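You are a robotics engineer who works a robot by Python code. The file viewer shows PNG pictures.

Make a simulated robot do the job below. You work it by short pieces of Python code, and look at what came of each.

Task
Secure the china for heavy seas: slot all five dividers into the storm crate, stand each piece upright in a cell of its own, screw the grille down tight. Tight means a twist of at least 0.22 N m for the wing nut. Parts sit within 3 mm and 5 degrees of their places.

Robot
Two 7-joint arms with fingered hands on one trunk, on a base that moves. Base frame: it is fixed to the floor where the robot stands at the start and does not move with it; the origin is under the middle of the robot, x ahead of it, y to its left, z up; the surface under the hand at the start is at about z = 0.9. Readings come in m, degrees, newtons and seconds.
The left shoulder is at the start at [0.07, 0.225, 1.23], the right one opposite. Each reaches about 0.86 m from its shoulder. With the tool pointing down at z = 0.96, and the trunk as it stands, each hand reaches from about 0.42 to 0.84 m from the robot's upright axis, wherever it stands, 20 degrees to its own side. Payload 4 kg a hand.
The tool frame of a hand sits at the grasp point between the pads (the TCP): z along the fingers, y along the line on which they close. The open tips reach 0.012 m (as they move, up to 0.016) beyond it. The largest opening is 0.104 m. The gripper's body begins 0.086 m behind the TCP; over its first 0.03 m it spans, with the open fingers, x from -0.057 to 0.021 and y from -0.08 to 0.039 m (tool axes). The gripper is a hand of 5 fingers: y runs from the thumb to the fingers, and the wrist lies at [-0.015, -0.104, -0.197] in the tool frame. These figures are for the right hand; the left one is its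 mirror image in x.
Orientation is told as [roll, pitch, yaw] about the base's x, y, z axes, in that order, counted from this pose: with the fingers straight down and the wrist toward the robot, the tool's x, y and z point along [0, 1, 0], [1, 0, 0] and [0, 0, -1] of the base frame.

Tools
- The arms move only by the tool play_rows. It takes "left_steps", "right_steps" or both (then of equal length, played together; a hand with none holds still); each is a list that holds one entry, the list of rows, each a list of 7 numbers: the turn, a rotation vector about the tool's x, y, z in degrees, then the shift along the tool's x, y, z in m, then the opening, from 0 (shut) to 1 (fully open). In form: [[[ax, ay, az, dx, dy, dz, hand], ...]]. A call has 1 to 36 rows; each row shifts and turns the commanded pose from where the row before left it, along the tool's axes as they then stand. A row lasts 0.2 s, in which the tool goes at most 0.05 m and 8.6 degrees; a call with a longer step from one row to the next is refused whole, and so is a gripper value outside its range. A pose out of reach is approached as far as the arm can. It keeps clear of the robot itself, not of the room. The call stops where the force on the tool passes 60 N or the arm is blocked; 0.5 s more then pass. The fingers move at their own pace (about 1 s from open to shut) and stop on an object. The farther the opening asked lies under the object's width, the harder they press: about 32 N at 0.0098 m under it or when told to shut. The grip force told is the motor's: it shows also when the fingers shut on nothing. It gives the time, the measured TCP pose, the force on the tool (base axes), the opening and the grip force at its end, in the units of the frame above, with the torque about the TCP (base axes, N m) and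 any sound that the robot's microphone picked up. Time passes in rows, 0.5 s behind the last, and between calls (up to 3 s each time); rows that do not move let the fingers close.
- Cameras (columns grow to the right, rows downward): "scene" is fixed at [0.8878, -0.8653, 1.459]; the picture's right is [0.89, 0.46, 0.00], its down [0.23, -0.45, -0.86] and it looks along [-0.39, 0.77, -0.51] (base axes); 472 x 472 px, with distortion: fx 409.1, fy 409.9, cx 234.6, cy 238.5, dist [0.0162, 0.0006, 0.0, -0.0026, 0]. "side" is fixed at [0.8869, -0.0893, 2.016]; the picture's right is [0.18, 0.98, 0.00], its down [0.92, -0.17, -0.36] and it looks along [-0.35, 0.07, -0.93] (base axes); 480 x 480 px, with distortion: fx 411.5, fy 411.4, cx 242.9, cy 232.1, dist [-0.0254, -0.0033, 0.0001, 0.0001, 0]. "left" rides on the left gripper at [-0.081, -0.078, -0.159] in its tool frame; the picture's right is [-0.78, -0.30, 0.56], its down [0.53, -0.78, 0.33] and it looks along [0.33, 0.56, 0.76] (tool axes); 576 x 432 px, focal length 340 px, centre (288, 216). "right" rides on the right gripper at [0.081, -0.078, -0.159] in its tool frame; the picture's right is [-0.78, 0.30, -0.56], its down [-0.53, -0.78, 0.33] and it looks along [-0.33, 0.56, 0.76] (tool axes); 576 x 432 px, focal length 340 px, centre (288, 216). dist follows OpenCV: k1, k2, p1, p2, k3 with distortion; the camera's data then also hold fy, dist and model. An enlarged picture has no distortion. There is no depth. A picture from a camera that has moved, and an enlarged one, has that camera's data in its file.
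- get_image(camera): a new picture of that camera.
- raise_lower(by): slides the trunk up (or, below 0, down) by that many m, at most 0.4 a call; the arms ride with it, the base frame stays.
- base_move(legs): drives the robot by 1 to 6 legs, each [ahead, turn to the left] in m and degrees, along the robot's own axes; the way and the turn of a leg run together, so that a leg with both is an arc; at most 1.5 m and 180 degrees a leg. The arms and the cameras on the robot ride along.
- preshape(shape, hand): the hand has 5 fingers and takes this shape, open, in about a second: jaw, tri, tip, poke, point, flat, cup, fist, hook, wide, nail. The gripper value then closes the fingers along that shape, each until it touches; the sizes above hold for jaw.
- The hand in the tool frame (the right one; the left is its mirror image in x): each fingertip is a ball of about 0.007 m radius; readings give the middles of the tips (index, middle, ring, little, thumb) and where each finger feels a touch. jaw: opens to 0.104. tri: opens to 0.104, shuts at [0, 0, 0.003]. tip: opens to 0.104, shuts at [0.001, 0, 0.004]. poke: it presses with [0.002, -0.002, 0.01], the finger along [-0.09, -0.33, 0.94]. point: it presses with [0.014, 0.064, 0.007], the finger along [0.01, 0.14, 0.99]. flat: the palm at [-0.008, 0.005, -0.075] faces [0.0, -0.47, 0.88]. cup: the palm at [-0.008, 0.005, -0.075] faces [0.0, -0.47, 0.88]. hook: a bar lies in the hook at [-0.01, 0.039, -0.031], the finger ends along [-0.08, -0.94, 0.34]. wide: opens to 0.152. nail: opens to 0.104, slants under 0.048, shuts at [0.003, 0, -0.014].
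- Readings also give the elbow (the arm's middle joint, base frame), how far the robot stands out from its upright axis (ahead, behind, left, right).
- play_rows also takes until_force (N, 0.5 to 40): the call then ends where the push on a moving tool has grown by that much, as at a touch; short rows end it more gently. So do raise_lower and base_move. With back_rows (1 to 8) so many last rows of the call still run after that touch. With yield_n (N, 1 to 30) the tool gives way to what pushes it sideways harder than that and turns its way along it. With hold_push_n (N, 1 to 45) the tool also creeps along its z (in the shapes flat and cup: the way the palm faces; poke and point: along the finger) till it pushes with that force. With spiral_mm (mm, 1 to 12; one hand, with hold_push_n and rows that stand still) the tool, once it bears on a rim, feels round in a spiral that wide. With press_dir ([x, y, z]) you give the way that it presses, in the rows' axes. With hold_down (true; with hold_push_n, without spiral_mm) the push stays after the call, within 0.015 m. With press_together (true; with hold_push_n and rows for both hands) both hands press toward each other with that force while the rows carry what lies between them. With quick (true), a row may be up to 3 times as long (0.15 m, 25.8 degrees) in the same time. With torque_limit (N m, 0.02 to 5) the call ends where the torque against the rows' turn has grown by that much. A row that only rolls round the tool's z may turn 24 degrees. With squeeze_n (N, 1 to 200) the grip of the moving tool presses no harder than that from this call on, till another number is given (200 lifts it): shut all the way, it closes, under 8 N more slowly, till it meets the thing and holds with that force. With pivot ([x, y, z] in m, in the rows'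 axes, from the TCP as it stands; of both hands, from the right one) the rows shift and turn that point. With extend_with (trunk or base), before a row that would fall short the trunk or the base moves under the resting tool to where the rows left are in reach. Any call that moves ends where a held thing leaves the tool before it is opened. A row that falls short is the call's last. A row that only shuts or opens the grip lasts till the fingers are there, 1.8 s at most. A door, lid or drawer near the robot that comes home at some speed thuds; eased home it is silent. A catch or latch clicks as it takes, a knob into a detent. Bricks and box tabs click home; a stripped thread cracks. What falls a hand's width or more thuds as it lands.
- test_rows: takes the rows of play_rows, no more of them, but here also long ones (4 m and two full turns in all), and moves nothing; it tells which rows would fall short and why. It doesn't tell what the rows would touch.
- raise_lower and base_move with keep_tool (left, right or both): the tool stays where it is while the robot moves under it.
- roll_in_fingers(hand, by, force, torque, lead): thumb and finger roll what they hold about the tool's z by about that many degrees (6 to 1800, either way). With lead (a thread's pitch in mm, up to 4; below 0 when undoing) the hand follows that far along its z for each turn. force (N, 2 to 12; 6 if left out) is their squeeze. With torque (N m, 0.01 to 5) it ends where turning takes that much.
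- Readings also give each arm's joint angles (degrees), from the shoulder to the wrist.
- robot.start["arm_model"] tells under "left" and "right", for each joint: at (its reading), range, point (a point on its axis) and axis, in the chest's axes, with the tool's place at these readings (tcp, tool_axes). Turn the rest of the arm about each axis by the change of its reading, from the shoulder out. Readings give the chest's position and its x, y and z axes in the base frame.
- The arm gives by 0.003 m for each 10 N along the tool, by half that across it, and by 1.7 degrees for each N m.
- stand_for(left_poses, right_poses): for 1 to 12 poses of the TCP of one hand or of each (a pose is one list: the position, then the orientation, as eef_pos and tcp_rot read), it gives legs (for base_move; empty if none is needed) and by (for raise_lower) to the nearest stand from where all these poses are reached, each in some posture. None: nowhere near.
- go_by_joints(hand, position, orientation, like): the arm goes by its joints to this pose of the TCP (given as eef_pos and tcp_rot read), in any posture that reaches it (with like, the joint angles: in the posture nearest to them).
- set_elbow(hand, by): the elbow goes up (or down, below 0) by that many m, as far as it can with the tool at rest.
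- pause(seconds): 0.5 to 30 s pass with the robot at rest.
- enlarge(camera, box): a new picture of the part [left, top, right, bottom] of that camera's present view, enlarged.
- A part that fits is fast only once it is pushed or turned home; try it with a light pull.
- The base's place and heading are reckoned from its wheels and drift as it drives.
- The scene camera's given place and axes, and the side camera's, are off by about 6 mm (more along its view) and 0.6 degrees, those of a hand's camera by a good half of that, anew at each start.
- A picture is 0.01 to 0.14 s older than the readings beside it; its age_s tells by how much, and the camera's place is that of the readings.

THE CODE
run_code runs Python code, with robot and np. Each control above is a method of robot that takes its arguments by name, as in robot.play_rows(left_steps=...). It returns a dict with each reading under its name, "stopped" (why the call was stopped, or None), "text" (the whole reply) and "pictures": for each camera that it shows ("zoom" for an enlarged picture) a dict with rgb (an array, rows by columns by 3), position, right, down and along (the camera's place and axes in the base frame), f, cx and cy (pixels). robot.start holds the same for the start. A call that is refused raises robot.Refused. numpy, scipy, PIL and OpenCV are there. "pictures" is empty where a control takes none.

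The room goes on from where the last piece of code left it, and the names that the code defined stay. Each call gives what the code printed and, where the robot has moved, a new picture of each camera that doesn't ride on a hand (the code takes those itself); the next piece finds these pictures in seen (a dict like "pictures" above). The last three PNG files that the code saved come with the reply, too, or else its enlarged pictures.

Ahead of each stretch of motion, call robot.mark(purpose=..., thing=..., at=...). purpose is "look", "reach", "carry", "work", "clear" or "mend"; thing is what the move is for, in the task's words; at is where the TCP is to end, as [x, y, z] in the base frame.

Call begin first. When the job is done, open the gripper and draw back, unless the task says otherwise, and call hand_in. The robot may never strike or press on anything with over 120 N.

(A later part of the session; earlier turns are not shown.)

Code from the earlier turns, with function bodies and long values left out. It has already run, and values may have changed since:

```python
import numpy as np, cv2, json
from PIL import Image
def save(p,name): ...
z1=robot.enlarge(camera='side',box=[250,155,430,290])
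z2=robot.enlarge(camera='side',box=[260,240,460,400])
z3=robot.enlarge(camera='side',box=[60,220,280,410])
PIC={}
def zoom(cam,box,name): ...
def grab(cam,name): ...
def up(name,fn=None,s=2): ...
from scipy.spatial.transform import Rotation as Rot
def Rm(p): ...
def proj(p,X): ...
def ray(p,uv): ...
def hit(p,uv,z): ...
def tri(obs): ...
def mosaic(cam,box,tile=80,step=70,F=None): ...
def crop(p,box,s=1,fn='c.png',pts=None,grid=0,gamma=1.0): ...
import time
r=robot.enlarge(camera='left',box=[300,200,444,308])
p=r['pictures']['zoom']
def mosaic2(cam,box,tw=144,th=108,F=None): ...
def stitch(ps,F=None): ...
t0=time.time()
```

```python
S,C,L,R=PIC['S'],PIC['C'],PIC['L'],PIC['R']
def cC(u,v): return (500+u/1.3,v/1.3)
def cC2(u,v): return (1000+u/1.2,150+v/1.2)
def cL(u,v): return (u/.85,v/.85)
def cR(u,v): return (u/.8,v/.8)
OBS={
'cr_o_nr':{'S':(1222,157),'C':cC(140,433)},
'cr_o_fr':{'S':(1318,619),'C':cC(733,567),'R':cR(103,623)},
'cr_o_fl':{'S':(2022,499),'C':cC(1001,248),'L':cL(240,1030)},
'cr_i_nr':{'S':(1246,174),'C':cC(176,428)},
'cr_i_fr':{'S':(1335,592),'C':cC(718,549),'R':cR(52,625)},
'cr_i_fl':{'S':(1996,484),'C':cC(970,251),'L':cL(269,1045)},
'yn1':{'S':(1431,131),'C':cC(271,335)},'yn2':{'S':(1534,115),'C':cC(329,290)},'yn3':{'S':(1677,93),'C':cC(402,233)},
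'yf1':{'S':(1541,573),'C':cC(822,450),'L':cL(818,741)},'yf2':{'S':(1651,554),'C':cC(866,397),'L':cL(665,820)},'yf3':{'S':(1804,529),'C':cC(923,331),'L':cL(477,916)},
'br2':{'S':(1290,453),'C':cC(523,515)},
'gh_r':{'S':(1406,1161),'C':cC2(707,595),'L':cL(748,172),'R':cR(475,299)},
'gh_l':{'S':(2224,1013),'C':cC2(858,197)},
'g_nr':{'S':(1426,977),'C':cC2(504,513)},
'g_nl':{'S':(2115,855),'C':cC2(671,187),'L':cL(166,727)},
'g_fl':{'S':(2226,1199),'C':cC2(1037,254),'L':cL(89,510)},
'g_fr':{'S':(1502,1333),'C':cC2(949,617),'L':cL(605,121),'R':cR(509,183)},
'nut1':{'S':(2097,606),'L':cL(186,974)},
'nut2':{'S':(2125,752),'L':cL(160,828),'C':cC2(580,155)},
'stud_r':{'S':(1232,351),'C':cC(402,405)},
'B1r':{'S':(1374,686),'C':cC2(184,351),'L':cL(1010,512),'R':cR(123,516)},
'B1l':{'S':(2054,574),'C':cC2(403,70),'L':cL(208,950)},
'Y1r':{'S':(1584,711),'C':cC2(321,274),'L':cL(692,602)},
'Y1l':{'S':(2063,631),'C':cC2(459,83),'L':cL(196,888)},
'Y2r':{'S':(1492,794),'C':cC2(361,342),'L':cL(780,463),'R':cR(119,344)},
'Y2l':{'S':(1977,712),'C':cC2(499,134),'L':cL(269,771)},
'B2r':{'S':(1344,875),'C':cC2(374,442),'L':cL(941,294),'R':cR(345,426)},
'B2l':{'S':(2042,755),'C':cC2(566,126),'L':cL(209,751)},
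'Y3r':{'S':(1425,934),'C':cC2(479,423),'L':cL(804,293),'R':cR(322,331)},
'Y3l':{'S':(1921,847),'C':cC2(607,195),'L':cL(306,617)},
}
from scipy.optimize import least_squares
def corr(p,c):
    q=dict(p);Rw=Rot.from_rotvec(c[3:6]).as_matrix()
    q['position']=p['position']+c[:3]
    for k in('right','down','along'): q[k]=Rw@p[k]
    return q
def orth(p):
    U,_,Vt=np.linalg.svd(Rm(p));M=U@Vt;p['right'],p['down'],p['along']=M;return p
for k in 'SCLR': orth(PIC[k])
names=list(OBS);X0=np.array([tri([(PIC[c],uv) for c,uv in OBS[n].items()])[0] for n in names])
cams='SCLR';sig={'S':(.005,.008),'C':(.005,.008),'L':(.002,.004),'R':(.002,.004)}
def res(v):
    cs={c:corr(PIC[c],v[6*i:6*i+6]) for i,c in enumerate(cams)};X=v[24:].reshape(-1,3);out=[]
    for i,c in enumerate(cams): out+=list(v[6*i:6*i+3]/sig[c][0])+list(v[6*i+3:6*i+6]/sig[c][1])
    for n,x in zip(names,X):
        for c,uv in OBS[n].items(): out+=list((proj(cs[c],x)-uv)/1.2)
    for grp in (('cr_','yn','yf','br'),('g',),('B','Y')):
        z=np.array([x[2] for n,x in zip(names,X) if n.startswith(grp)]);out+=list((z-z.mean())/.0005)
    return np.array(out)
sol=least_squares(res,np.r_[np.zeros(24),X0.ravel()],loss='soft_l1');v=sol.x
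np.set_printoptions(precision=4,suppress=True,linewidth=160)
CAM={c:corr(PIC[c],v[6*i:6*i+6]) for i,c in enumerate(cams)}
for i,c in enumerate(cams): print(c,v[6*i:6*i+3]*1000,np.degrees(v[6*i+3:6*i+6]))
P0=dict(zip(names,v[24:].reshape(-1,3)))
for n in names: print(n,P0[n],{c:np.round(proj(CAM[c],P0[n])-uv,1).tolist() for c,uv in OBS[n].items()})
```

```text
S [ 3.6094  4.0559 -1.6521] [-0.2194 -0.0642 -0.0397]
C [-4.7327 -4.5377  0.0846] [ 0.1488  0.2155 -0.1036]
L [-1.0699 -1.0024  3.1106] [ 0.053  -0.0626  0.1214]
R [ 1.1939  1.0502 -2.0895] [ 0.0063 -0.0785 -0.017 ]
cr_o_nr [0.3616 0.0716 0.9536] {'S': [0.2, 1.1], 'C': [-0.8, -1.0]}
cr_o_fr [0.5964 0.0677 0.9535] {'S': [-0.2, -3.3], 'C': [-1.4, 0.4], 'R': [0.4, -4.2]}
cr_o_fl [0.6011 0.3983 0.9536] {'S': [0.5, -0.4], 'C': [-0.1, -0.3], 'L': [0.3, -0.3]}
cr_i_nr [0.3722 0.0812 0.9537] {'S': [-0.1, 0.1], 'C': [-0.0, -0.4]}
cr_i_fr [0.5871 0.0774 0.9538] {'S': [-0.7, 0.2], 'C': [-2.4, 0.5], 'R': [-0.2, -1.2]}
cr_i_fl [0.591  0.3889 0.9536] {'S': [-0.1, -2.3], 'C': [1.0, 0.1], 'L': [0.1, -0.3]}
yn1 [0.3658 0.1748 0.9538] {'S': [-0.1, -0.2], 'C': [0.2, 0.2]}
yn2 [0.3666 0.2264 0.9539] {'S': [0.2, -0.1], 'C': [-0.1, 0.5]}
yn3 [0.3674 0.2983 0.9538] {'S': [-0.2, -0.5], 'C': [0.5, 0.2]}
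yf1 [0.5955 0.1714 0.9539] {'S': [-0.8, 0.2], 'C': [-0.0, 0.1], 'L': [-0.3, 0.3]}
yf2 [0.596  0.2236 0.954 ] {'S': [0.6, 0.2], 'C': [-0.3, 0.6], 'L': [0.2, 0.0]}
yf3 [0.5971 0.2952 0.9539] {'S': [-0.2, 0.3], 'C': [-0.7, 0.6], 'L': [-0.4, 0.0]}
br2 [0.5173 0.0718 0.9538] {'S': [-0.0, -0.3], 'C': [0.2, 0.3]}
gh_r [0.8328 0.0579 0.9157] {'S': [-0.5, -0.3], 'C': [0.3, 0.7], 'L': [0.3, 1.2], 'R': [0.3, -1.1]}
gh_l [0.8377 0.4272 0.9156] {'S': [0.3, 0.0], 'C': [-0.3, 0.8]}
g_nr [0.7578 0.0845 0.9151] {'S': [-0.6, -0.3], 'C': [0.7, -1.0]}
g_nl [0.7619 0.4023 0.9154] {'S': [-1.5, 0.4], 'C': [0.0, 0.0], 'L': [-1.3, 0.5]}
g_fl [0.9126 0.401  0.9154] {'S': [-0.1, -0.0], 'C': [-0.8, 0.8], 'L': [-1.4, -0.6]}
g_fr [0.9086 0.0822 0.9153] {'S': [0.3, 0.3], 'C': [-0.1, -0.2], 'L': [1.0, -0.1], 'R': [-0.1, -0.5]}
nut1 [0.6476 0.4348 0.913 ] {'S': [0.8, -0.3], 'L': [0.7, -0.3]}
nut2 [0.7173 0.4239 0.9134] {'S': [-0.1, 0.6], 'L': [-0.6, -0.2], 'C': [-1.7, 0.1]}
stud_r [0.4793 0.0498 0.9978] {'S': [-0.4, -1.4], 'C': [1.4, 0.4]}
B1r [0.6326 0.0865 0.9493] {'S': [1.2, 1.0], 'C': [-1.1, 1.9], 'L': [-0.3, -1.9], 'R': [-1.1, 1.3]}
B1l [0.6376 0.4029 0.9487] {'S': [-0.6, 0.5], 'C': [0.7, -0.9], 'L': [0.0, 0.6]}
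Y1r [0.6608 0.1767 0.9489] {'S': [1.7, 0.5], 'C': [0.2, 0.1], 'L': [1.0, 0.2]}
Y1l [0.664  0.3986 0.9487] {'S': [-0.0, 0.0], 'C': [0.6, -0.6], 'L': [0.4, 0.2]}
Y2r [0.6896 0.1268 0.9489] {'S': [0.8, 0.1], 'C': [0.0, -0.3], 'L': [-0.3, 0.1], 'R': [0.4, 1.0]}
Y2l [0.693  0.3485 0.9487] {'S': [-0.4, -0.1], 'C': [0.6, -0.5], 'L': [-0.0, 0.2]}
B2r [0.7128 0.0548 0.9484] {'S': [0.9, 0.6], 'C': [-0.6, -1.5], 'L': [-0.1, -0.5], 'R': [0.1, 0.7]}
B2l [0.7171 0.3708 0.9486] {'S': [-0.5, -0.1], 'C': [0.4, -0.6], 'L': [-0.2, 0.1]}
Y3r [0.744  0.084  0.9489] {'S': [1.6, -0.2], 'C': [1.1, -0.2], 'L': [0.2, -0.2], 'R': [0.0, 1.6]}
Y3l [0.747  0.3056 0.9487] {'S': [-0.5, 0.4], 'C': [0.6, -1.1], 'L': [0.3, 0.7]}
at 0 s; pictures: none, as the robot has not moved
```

```python
def ortho(p,O,U,V,ur,vr,res=0.25,fn=None,grid=10,gamma=0.8,lines=None,lab=None):
    # ur,vr in mm; image right = U, image down = V
    us=np.arange(ur[0],ur[1],res);vs=np.arange(vr[0],vr[1],res)
    X=np.asarray(O)+(us[None,:,None]*np.asarray(U)+vs[:,None,None]*np.asarray(V))/1000
    uv=proj(p,X).astype(np.float32)
    im=cv2.remap(p['rgb'],uv[...,0],uv[...,1],cv2.INTER_CUBIC)
    if gamma!=1: im=(255*(im/255.)**gamma).astype(np.uint8)
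    if grid:
        for x in np.arange(np.ceil(ur[0]/grid)*grid,ur[1],grid):
            i=int(round((x-ur[0])/res));cv2.line(im,(i,0),(i,8),(255,255,0),1)
            if (grid/res>=36) or round(x/grid)%2==0: cv2.putText(im,'%g'%x,(i-10,20),0,0.38,(255,255,0),1)
        for y in np.arange(np.ceil(vr[0]/grid)*grid,vr[1],grid):
            i=int(round((y-vr[0])/res));cv2.line(im,(0,i),(8,i),(255,255,0),1);cv2.putText(im,'%g'%y,(10,i+4),0,0.38,(255,255,0),1)
    if lines is not None:
        for ln in lines:
            pts=np.round((np.asarray(ln,float)-[ur[0],vr[0]])/res*16).astype(np.int32)
            cv2.polylines(im,[pts],False,(255,0,255),1,cv2.LINE_AA,4)
    if lab: cv2.putText(im,lab,(40,40),0,0.5,(0,255,255),1)
    if fn: Image.fromarray(im).save(fn)
    return im
def stack(ims,fn,ax=0):
    if ax==0:
        w=max(i.shape[1] for i in ims);ims=[np.pad(i,((0,4),(0,w-i.shape[1]),(0,0))) for i in ims]
    else:
        h=max(i.shape[0] for i in ims);ims=[np.pad(i,((0,h-i.shape[0]),(0,4),(0,0))) for i in ims]
    im=np.concatenate(ims,ax)
    if fn: Image.fromarray(im).save(fn)
    return im
th=np.radians(-0.83);EX=np.array([np.cos(th),np.sin(th),0]);EY=np.array([-np.sin(th),np.cos(th),0]);EZ=np.array([0,0,1.])
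CO=(P0['cr_i_nr']+P0['cr_i_fl'])/2;CO[2]=0.9538;print(CO)
ortho(CAM['S'],CO,EY,EX,(-200,200),(-130,130),0.3,'a.png')
ortho(CAM['C'],CO,EY,EX,(-200,200),(-130,130),0.3,'b.png')
ortho(CAM['L'],CO,EY,EX,(-200,200),(-130,130),0.3,'c.png');
```

```text
[0.4816 0.2351 0.9538]
at 0 s; pictures: a.png, b.png, c.png
```

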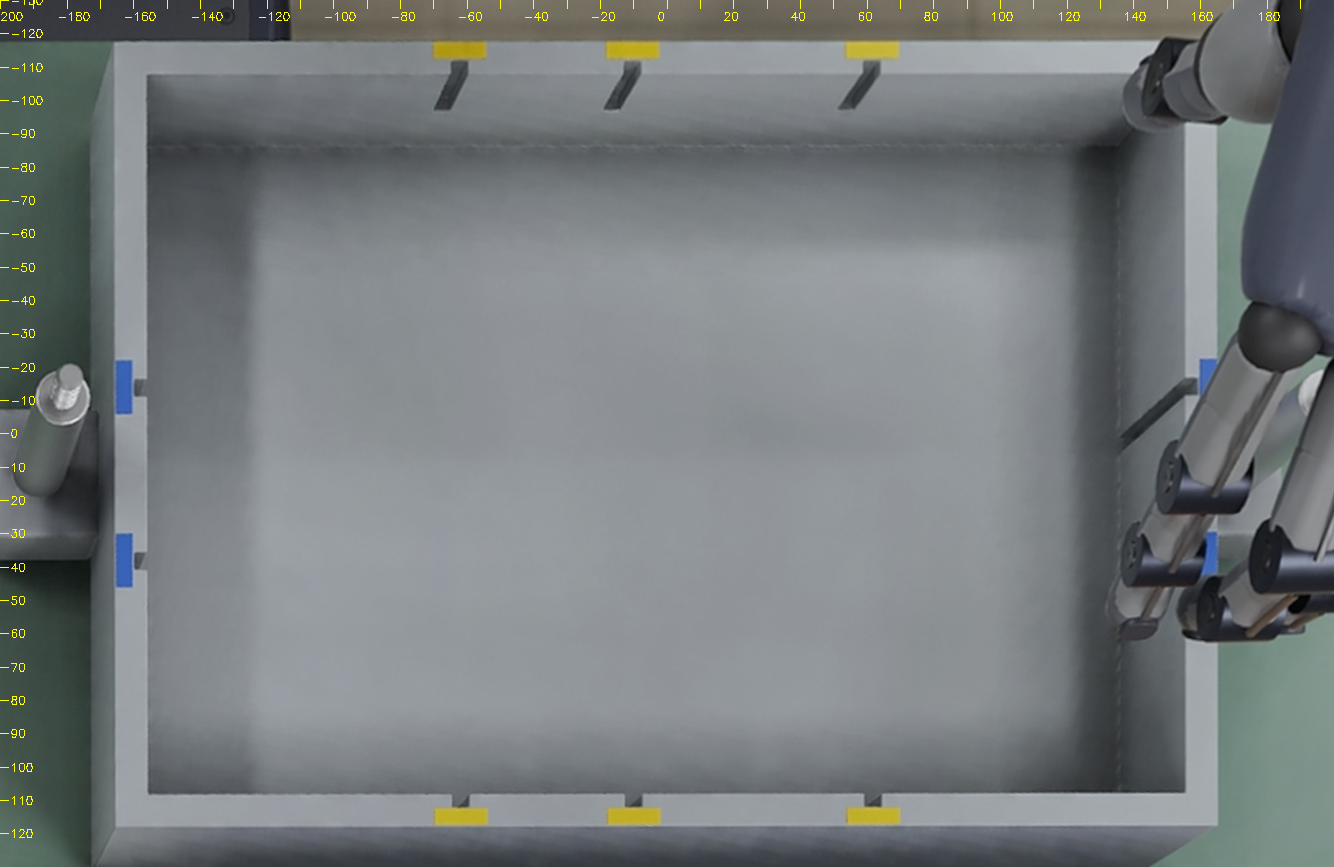

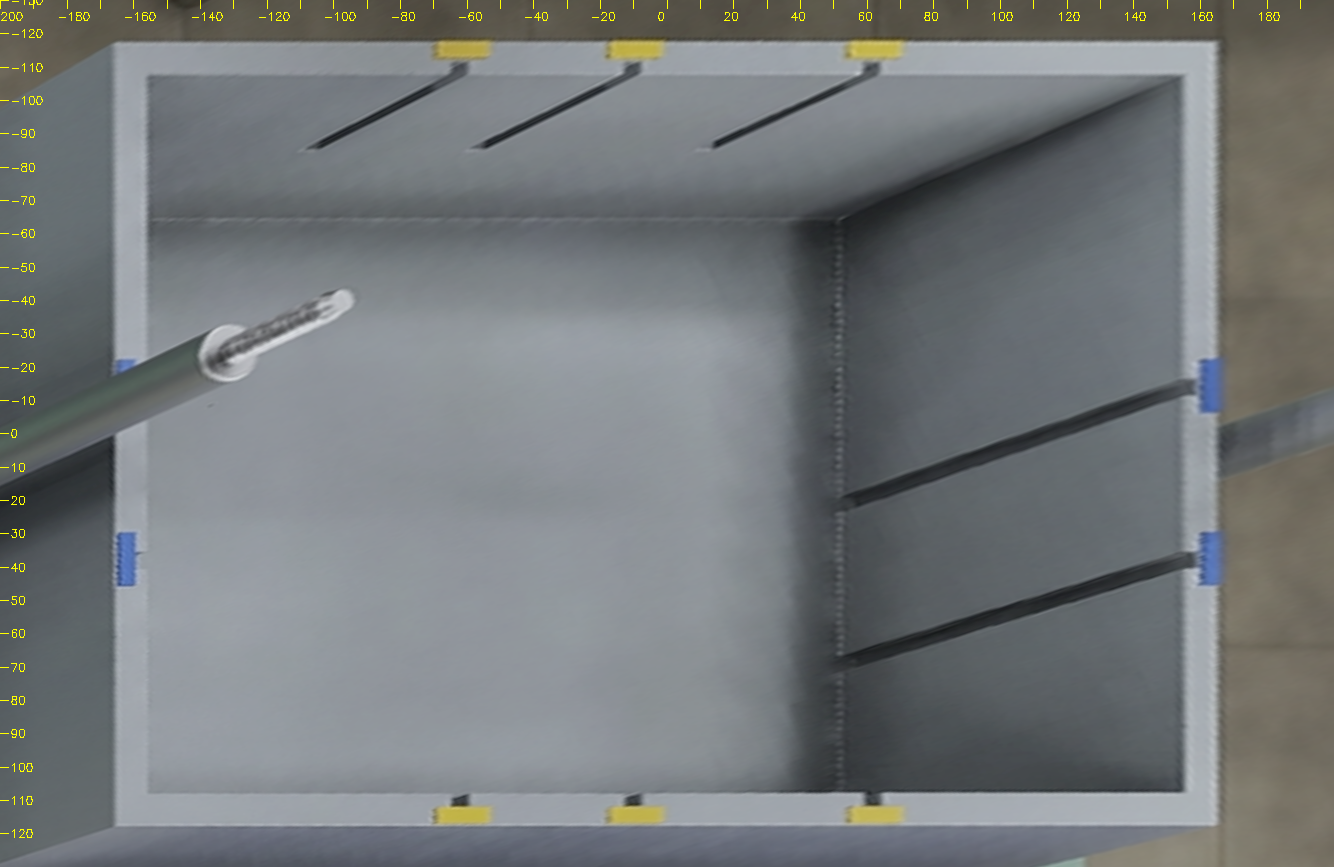

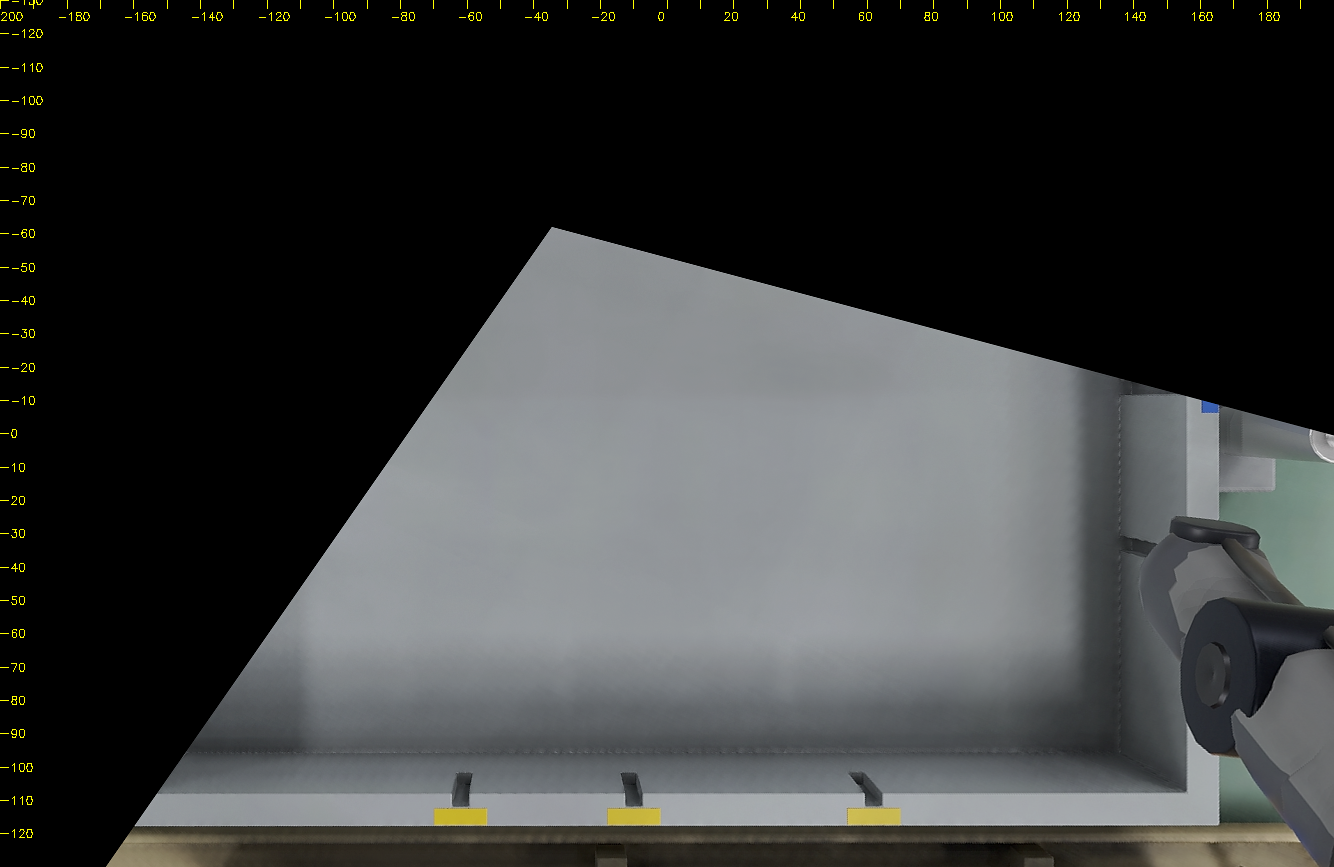

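```python
def cf(X): d=(np.asarray(X)-CO)*1000; return np.stack([d@EX,d@EY,d@EZ],-1)
def wf(x,y,z=0): return CO+(x*EX+y*EY+z*EZ)/1000
for n in P0: print(n,cf(P0[n]).round(1))
O=CO.copy();O[2]=0.9490
ortho(CAM['S'],O,EY,EX,(-190,180),(135,280),0.25,'a.png')
ortho(CAM['L'],O,EY,EX,(-190,180),(135,280),0.25,'b.png')
ims=[]
for n in ['B1','Y1','Y2','B2','Y3']:
    a,b=P0[n+'r'],P0[n+'l'];m=(a+b)/2;u=(b-a);u[2]=0;u/=np.linalg.norm(u)
    m=m+EX*0.002;m[2]=0.949
    ims.append(ortho(CAM['C'],m,u,-EZ,(-170,170),(-8,55),0.25,lab=n))
stack(ims,'c.png');
```

```text
cr_o_nr [-117.7 -165.2   -0.2]
cr_o_fr [ 117.3 -165.6   -0.3]
cr_o_fl [117.2 165.   -0.2]
cr_i_nr [-107.1 -155.5   -0.1]
cr_i_fr [ 107.7 -156.1   -0. ]
cr_i_fl [107.1 155.5  -0.2]
yn1 [-114.9  -62.    -0. ]
yn2 [-114.8  -10.3    0.1]
yn3 [-115.1   61.6   -0. ]
yf1 [114.8 -62.    0.1]
yf2 [114.5  -9.8   0.2]
yf3 [114.6  61.8   0.1]
br2 [  38.  -162.7    0. ]
gh_r [ 353.7 -172.1  -38.1]
gh_l [353.2 197.3 -38.2]
g_nr [ 278.3 -146.6  -38.7]
g_nl [277.9 171.3 -38.4]
g_fl [428.5 172.2 -38.4]
g_fr [ 429.2 -146.6  -38.5]
nut1 [163.1 202.1 -40.8]
nut2 [232.9 192.2 -40.4]
stud_r [   0.4 -185.2   44. ]
B1r [ 153.2 -146.3   -4.5]
B1l [153.5 170.1  -5.1]
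Y1r [180.  -55.8  -4.9]
Y1l [180.1 166.1  -5.1]
Y2r [ 209.6 -105.2   -4.9]
Y2l [209.7 116.5  -5.1]
B2r [ 233.8 -176.9   -5.4]
B2l [233.5 139.2  -5.2]
Y3r [ 264.6 -147.3   -4.9]
Y3l [264.4  74.3  -5.1]
at 0 s; pictures: a.png, b.png, c.png
```

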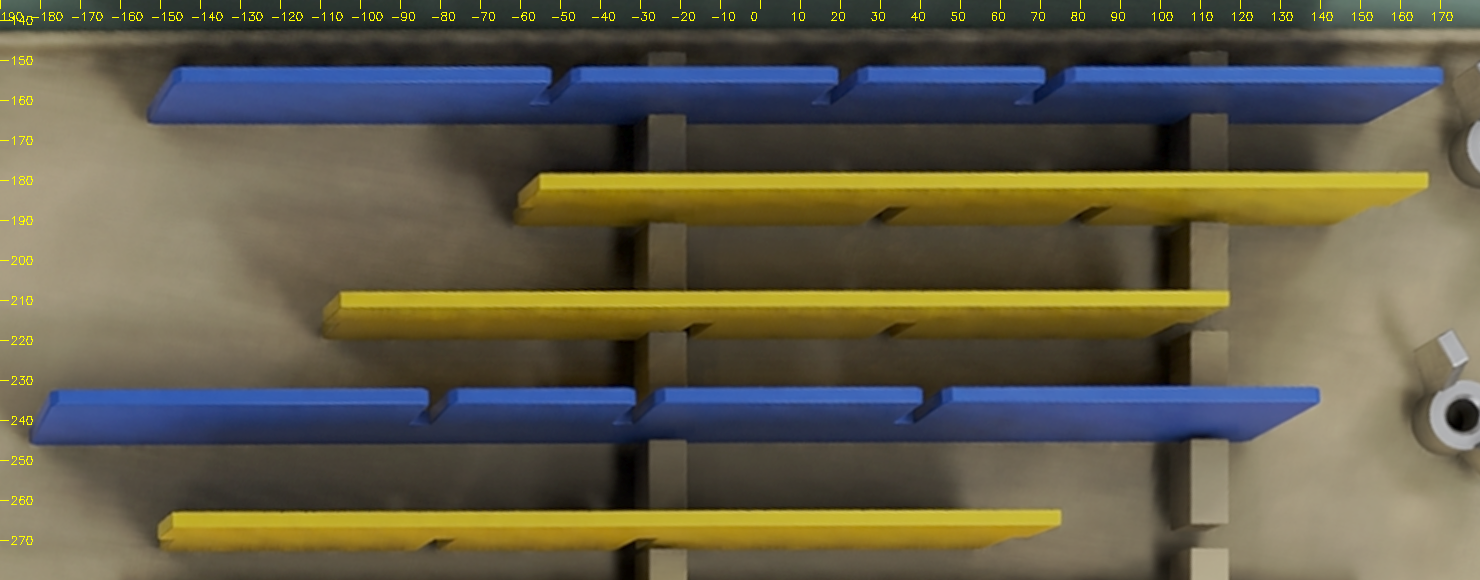

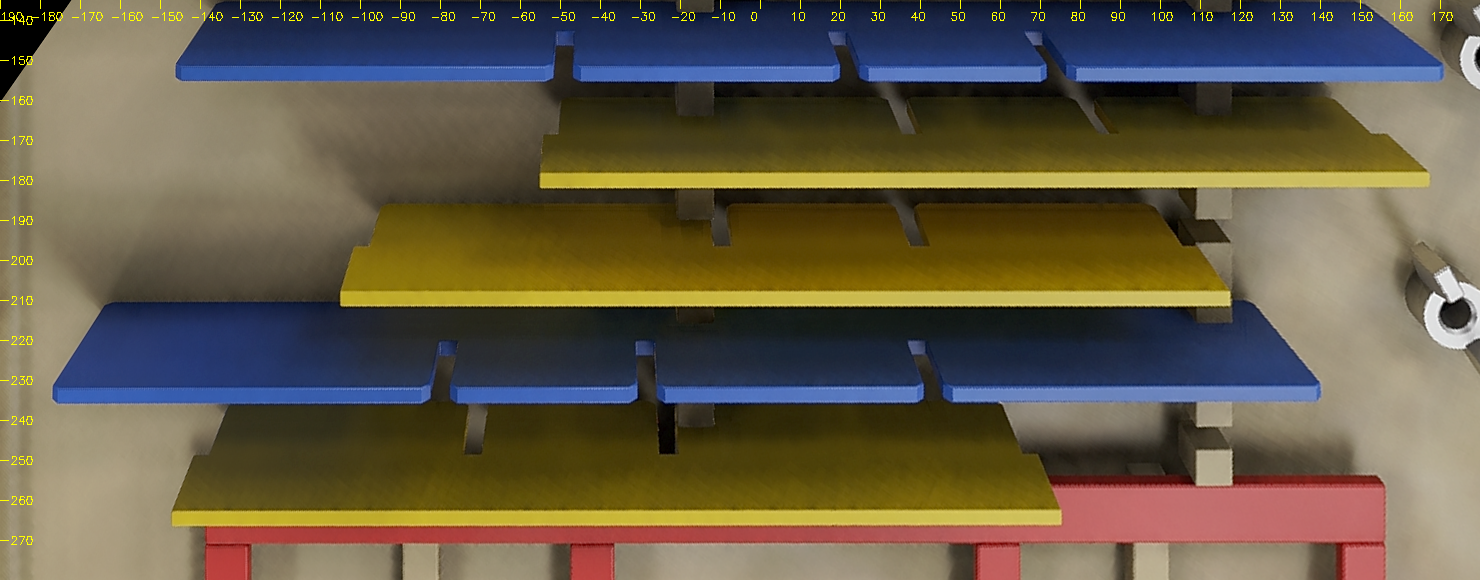

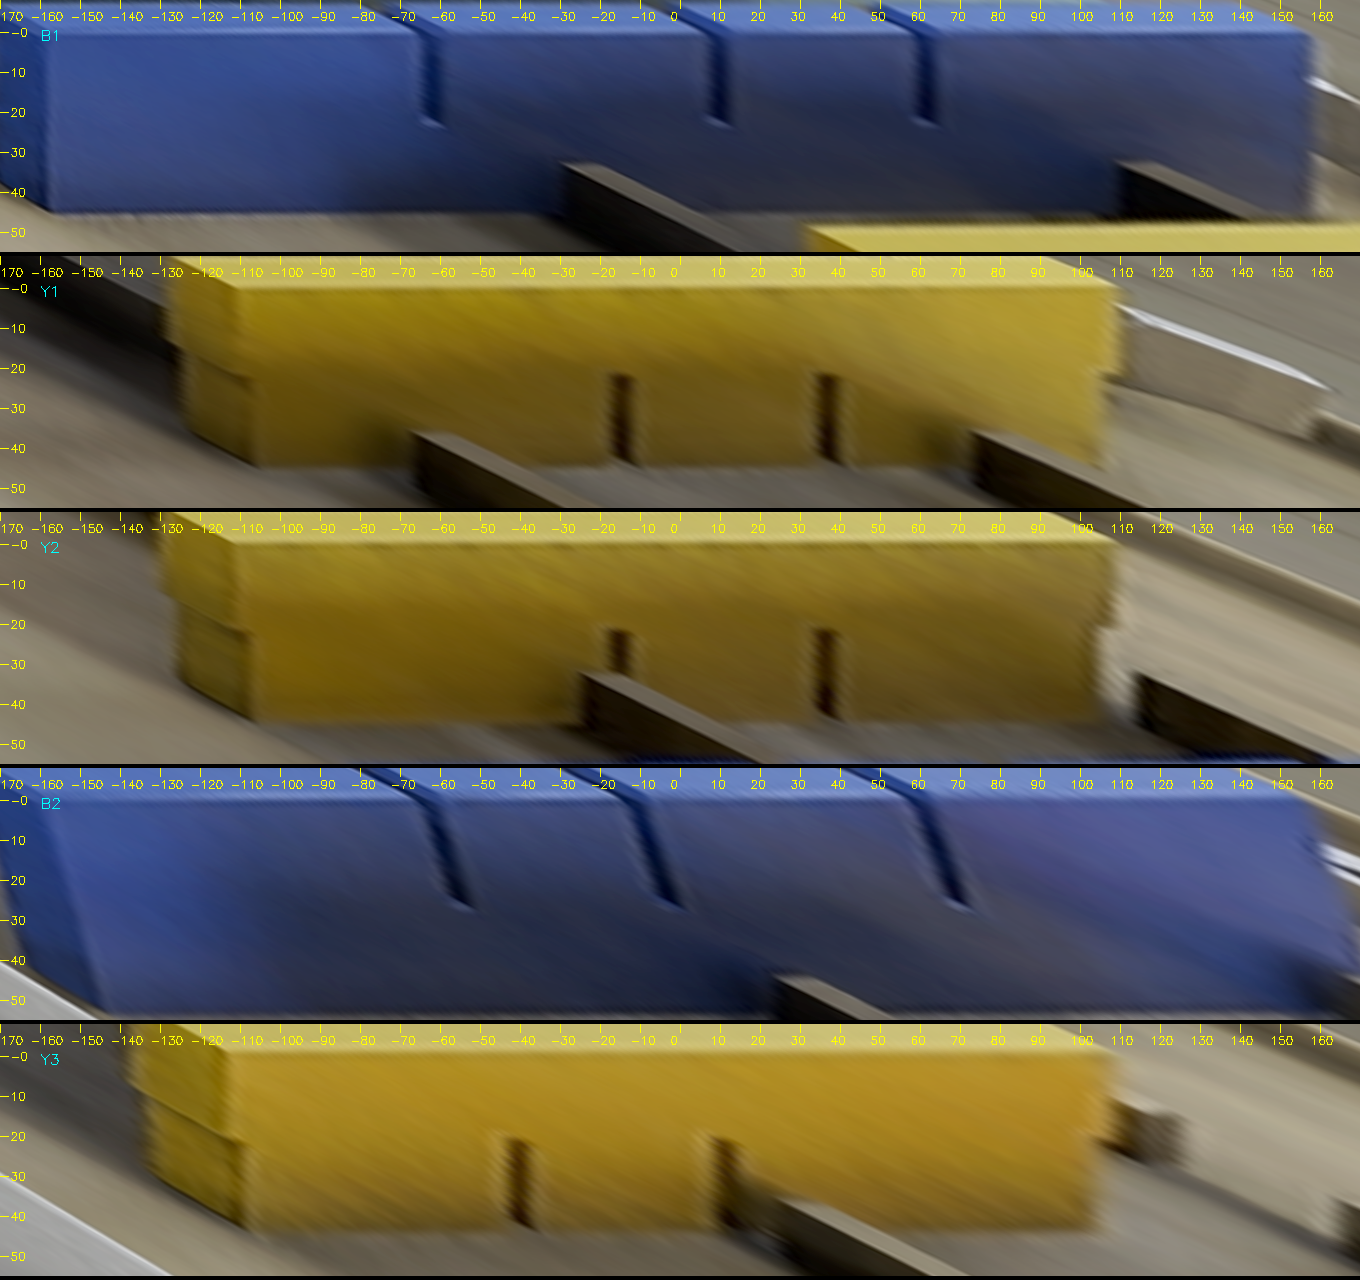

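```python
crop(S,[50,380,1280,1450],1.1,'a.png',grid=100,gamma=0.7)
crop(C,[0,480,1650,1830],0.85,'b.png',grid=100,gamma=0.7)
```

```text
at 0 s; pictures: a.png, b.png
```

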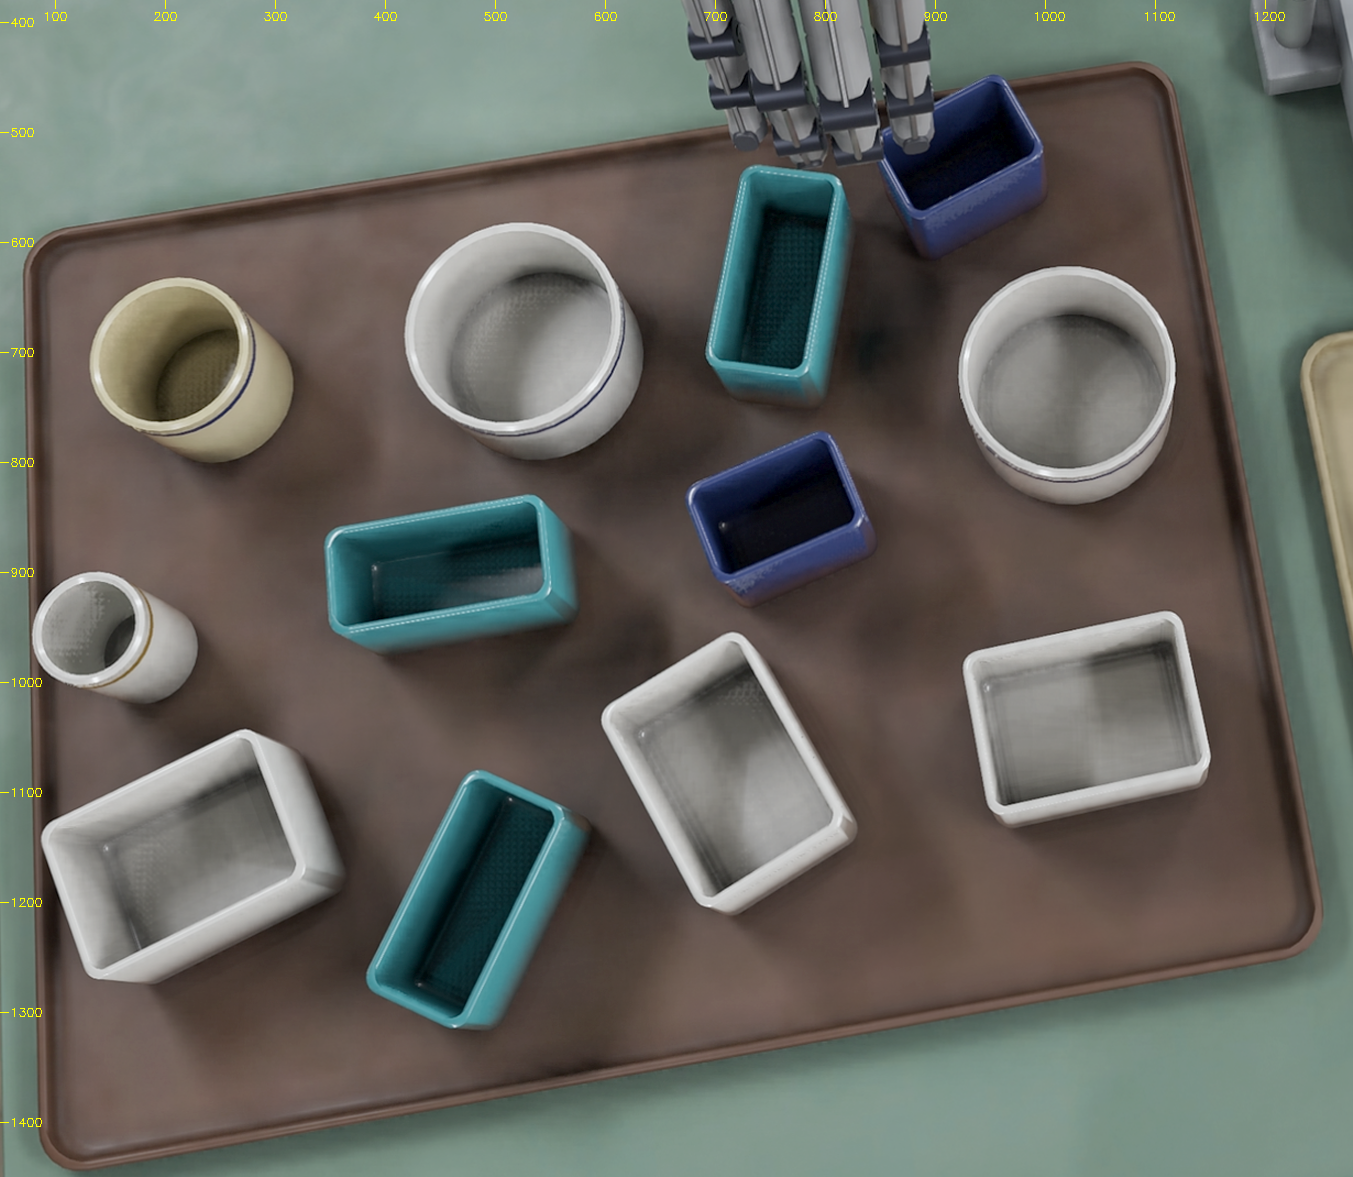

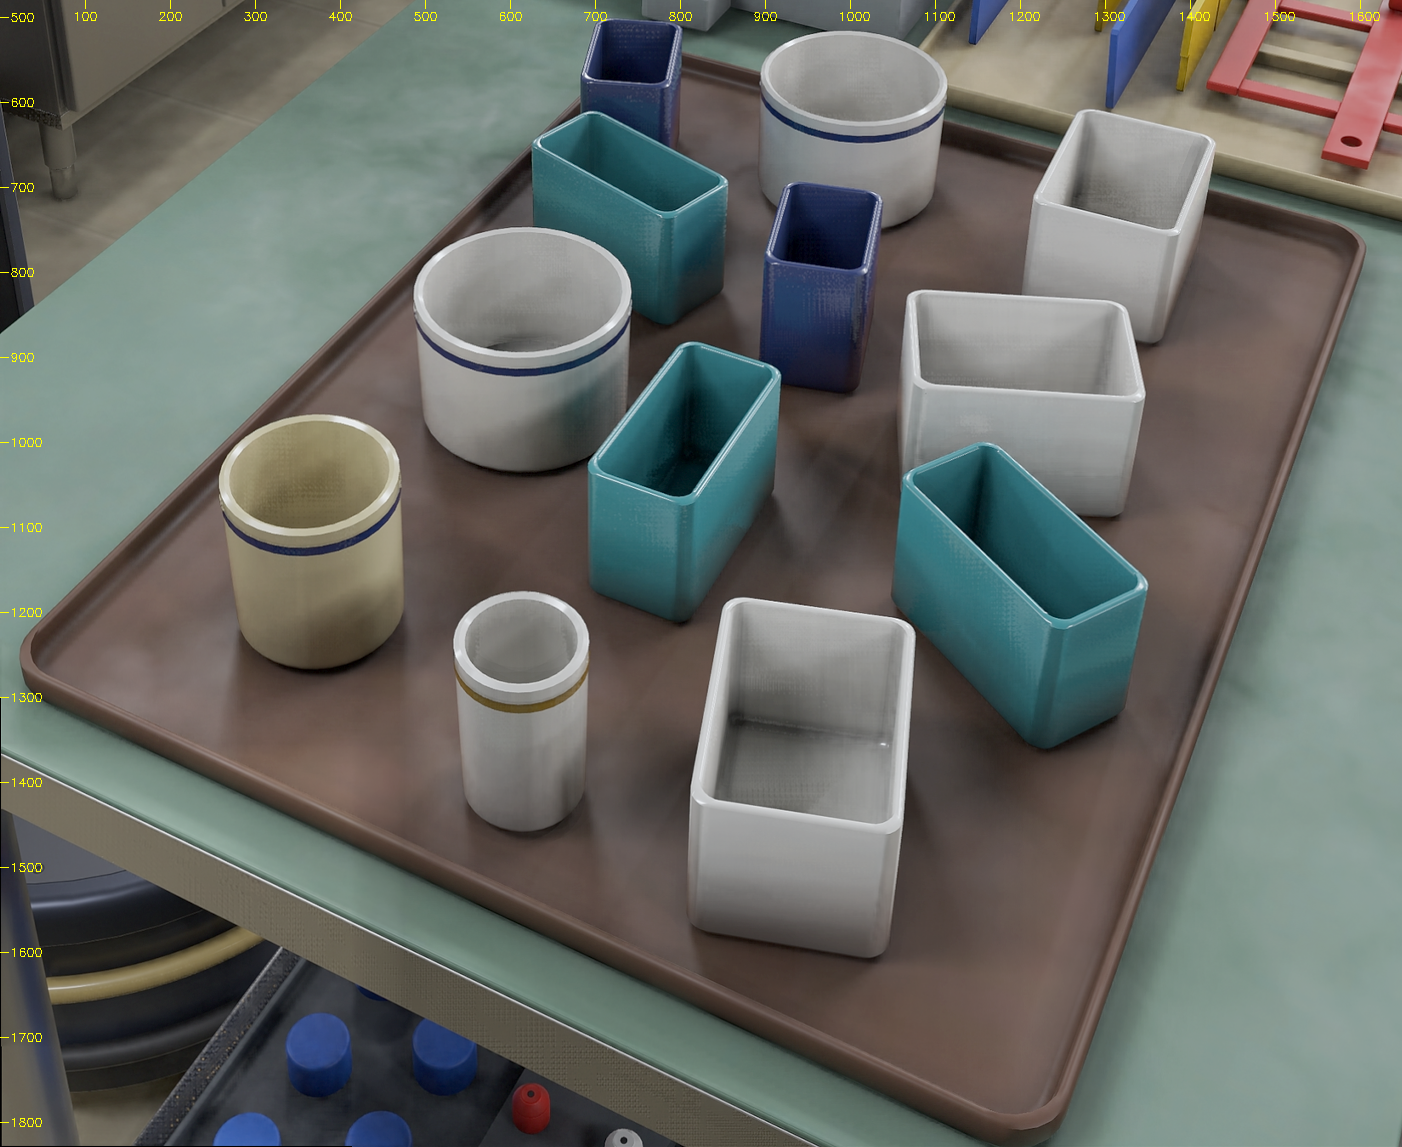

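```python
def cS3(u,v): return (50+u/1.1,380+v/1.1)
def cC3(u,v): return (u/.85,480+v/.85)
pp={'cream':(cS3(170,355),cC3(310,476)),'small':(cS3(88,630),cC3(521,642)),'big1':(cS3(511,326),cC3(523,293)),'big2':(cS3(1067,372),cC3(853,79)),
'w1c':(cS3(247,731),cC3(728,601)),'w1d':(cS3(100,978),cC3(897,830)),'t1c':(cS3(476,772),cC3(904,478)),'t1d':(cS3(459,1026),cC3(1146,582)),'b2c':(cS3(824,434),cC3(787,185)),'w3c':(cS3(1177,614),cC3(1080,112))}
for n,(a,b) in pp.items(): print(n,*tri([(CAM['S'],a),(CAM['C'],b)]))
O=np.array([0,0,0.974]);X=np.array([1.,0,0]);Y=np.array([0,1.,0])
ortho(CAM['S'],O,Y,X,(-520,0),(420,820),0.4,'a.png',grid=20)
ortho(CAM['C'],O,Y,X,(-520,0),(420,820),0.4,'b.png',grid=20);
```

```text
cream [ 0.5502 -0.4249  0.9704] [np.float64(0.00015887285922766903), np.float64(0.00015887285922748347)]
small [ 0.6541 -0.4613  0.9724] [np.float64(0.0005721705393406266), np.float64(0.0005721705393408531)]
big1 [ 0.5617 -0.2905  0.9643] [np.float64(0.00021368226397083475), np.float64(0.0002136822639706334)]
big2 [ 0.6207 -0.0731  0.9636] [np.float64(0.00044193443441779736), np.float64(0.00044193443441773166)]
w1c [ 0.7018 -0.4064  0.9628] [np.float64(0.00059788466052742), np.float64(0.0005978846605273121)]
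w1d [ 0.7816 -0.4665  0.9611] [np.float64(0.0006723503862520808), np.float64(0.0006723503862519379)]
t1c [ 0.733  -0.3217  0.9613] [np.float64(0.00047893227820727146), np.float64(0.0004789322782072748)]
t1d [ 0.8227 -0.336   0.9634] [np.float64(0.0009714498951485373), np.float64(0.0009714498951482901)]
b2c [ 0.628  -0.1725  0.9653] [np.float64(0.0007947971324399483), np.float64(0.0007947971324397916)]
w3c [ 0.7225 -0.0475  0.9596] [np.float64(0.00082231397554184), np.float64(0.000822313975541592)]
at 0 s; pictures: a.png, b.png
```

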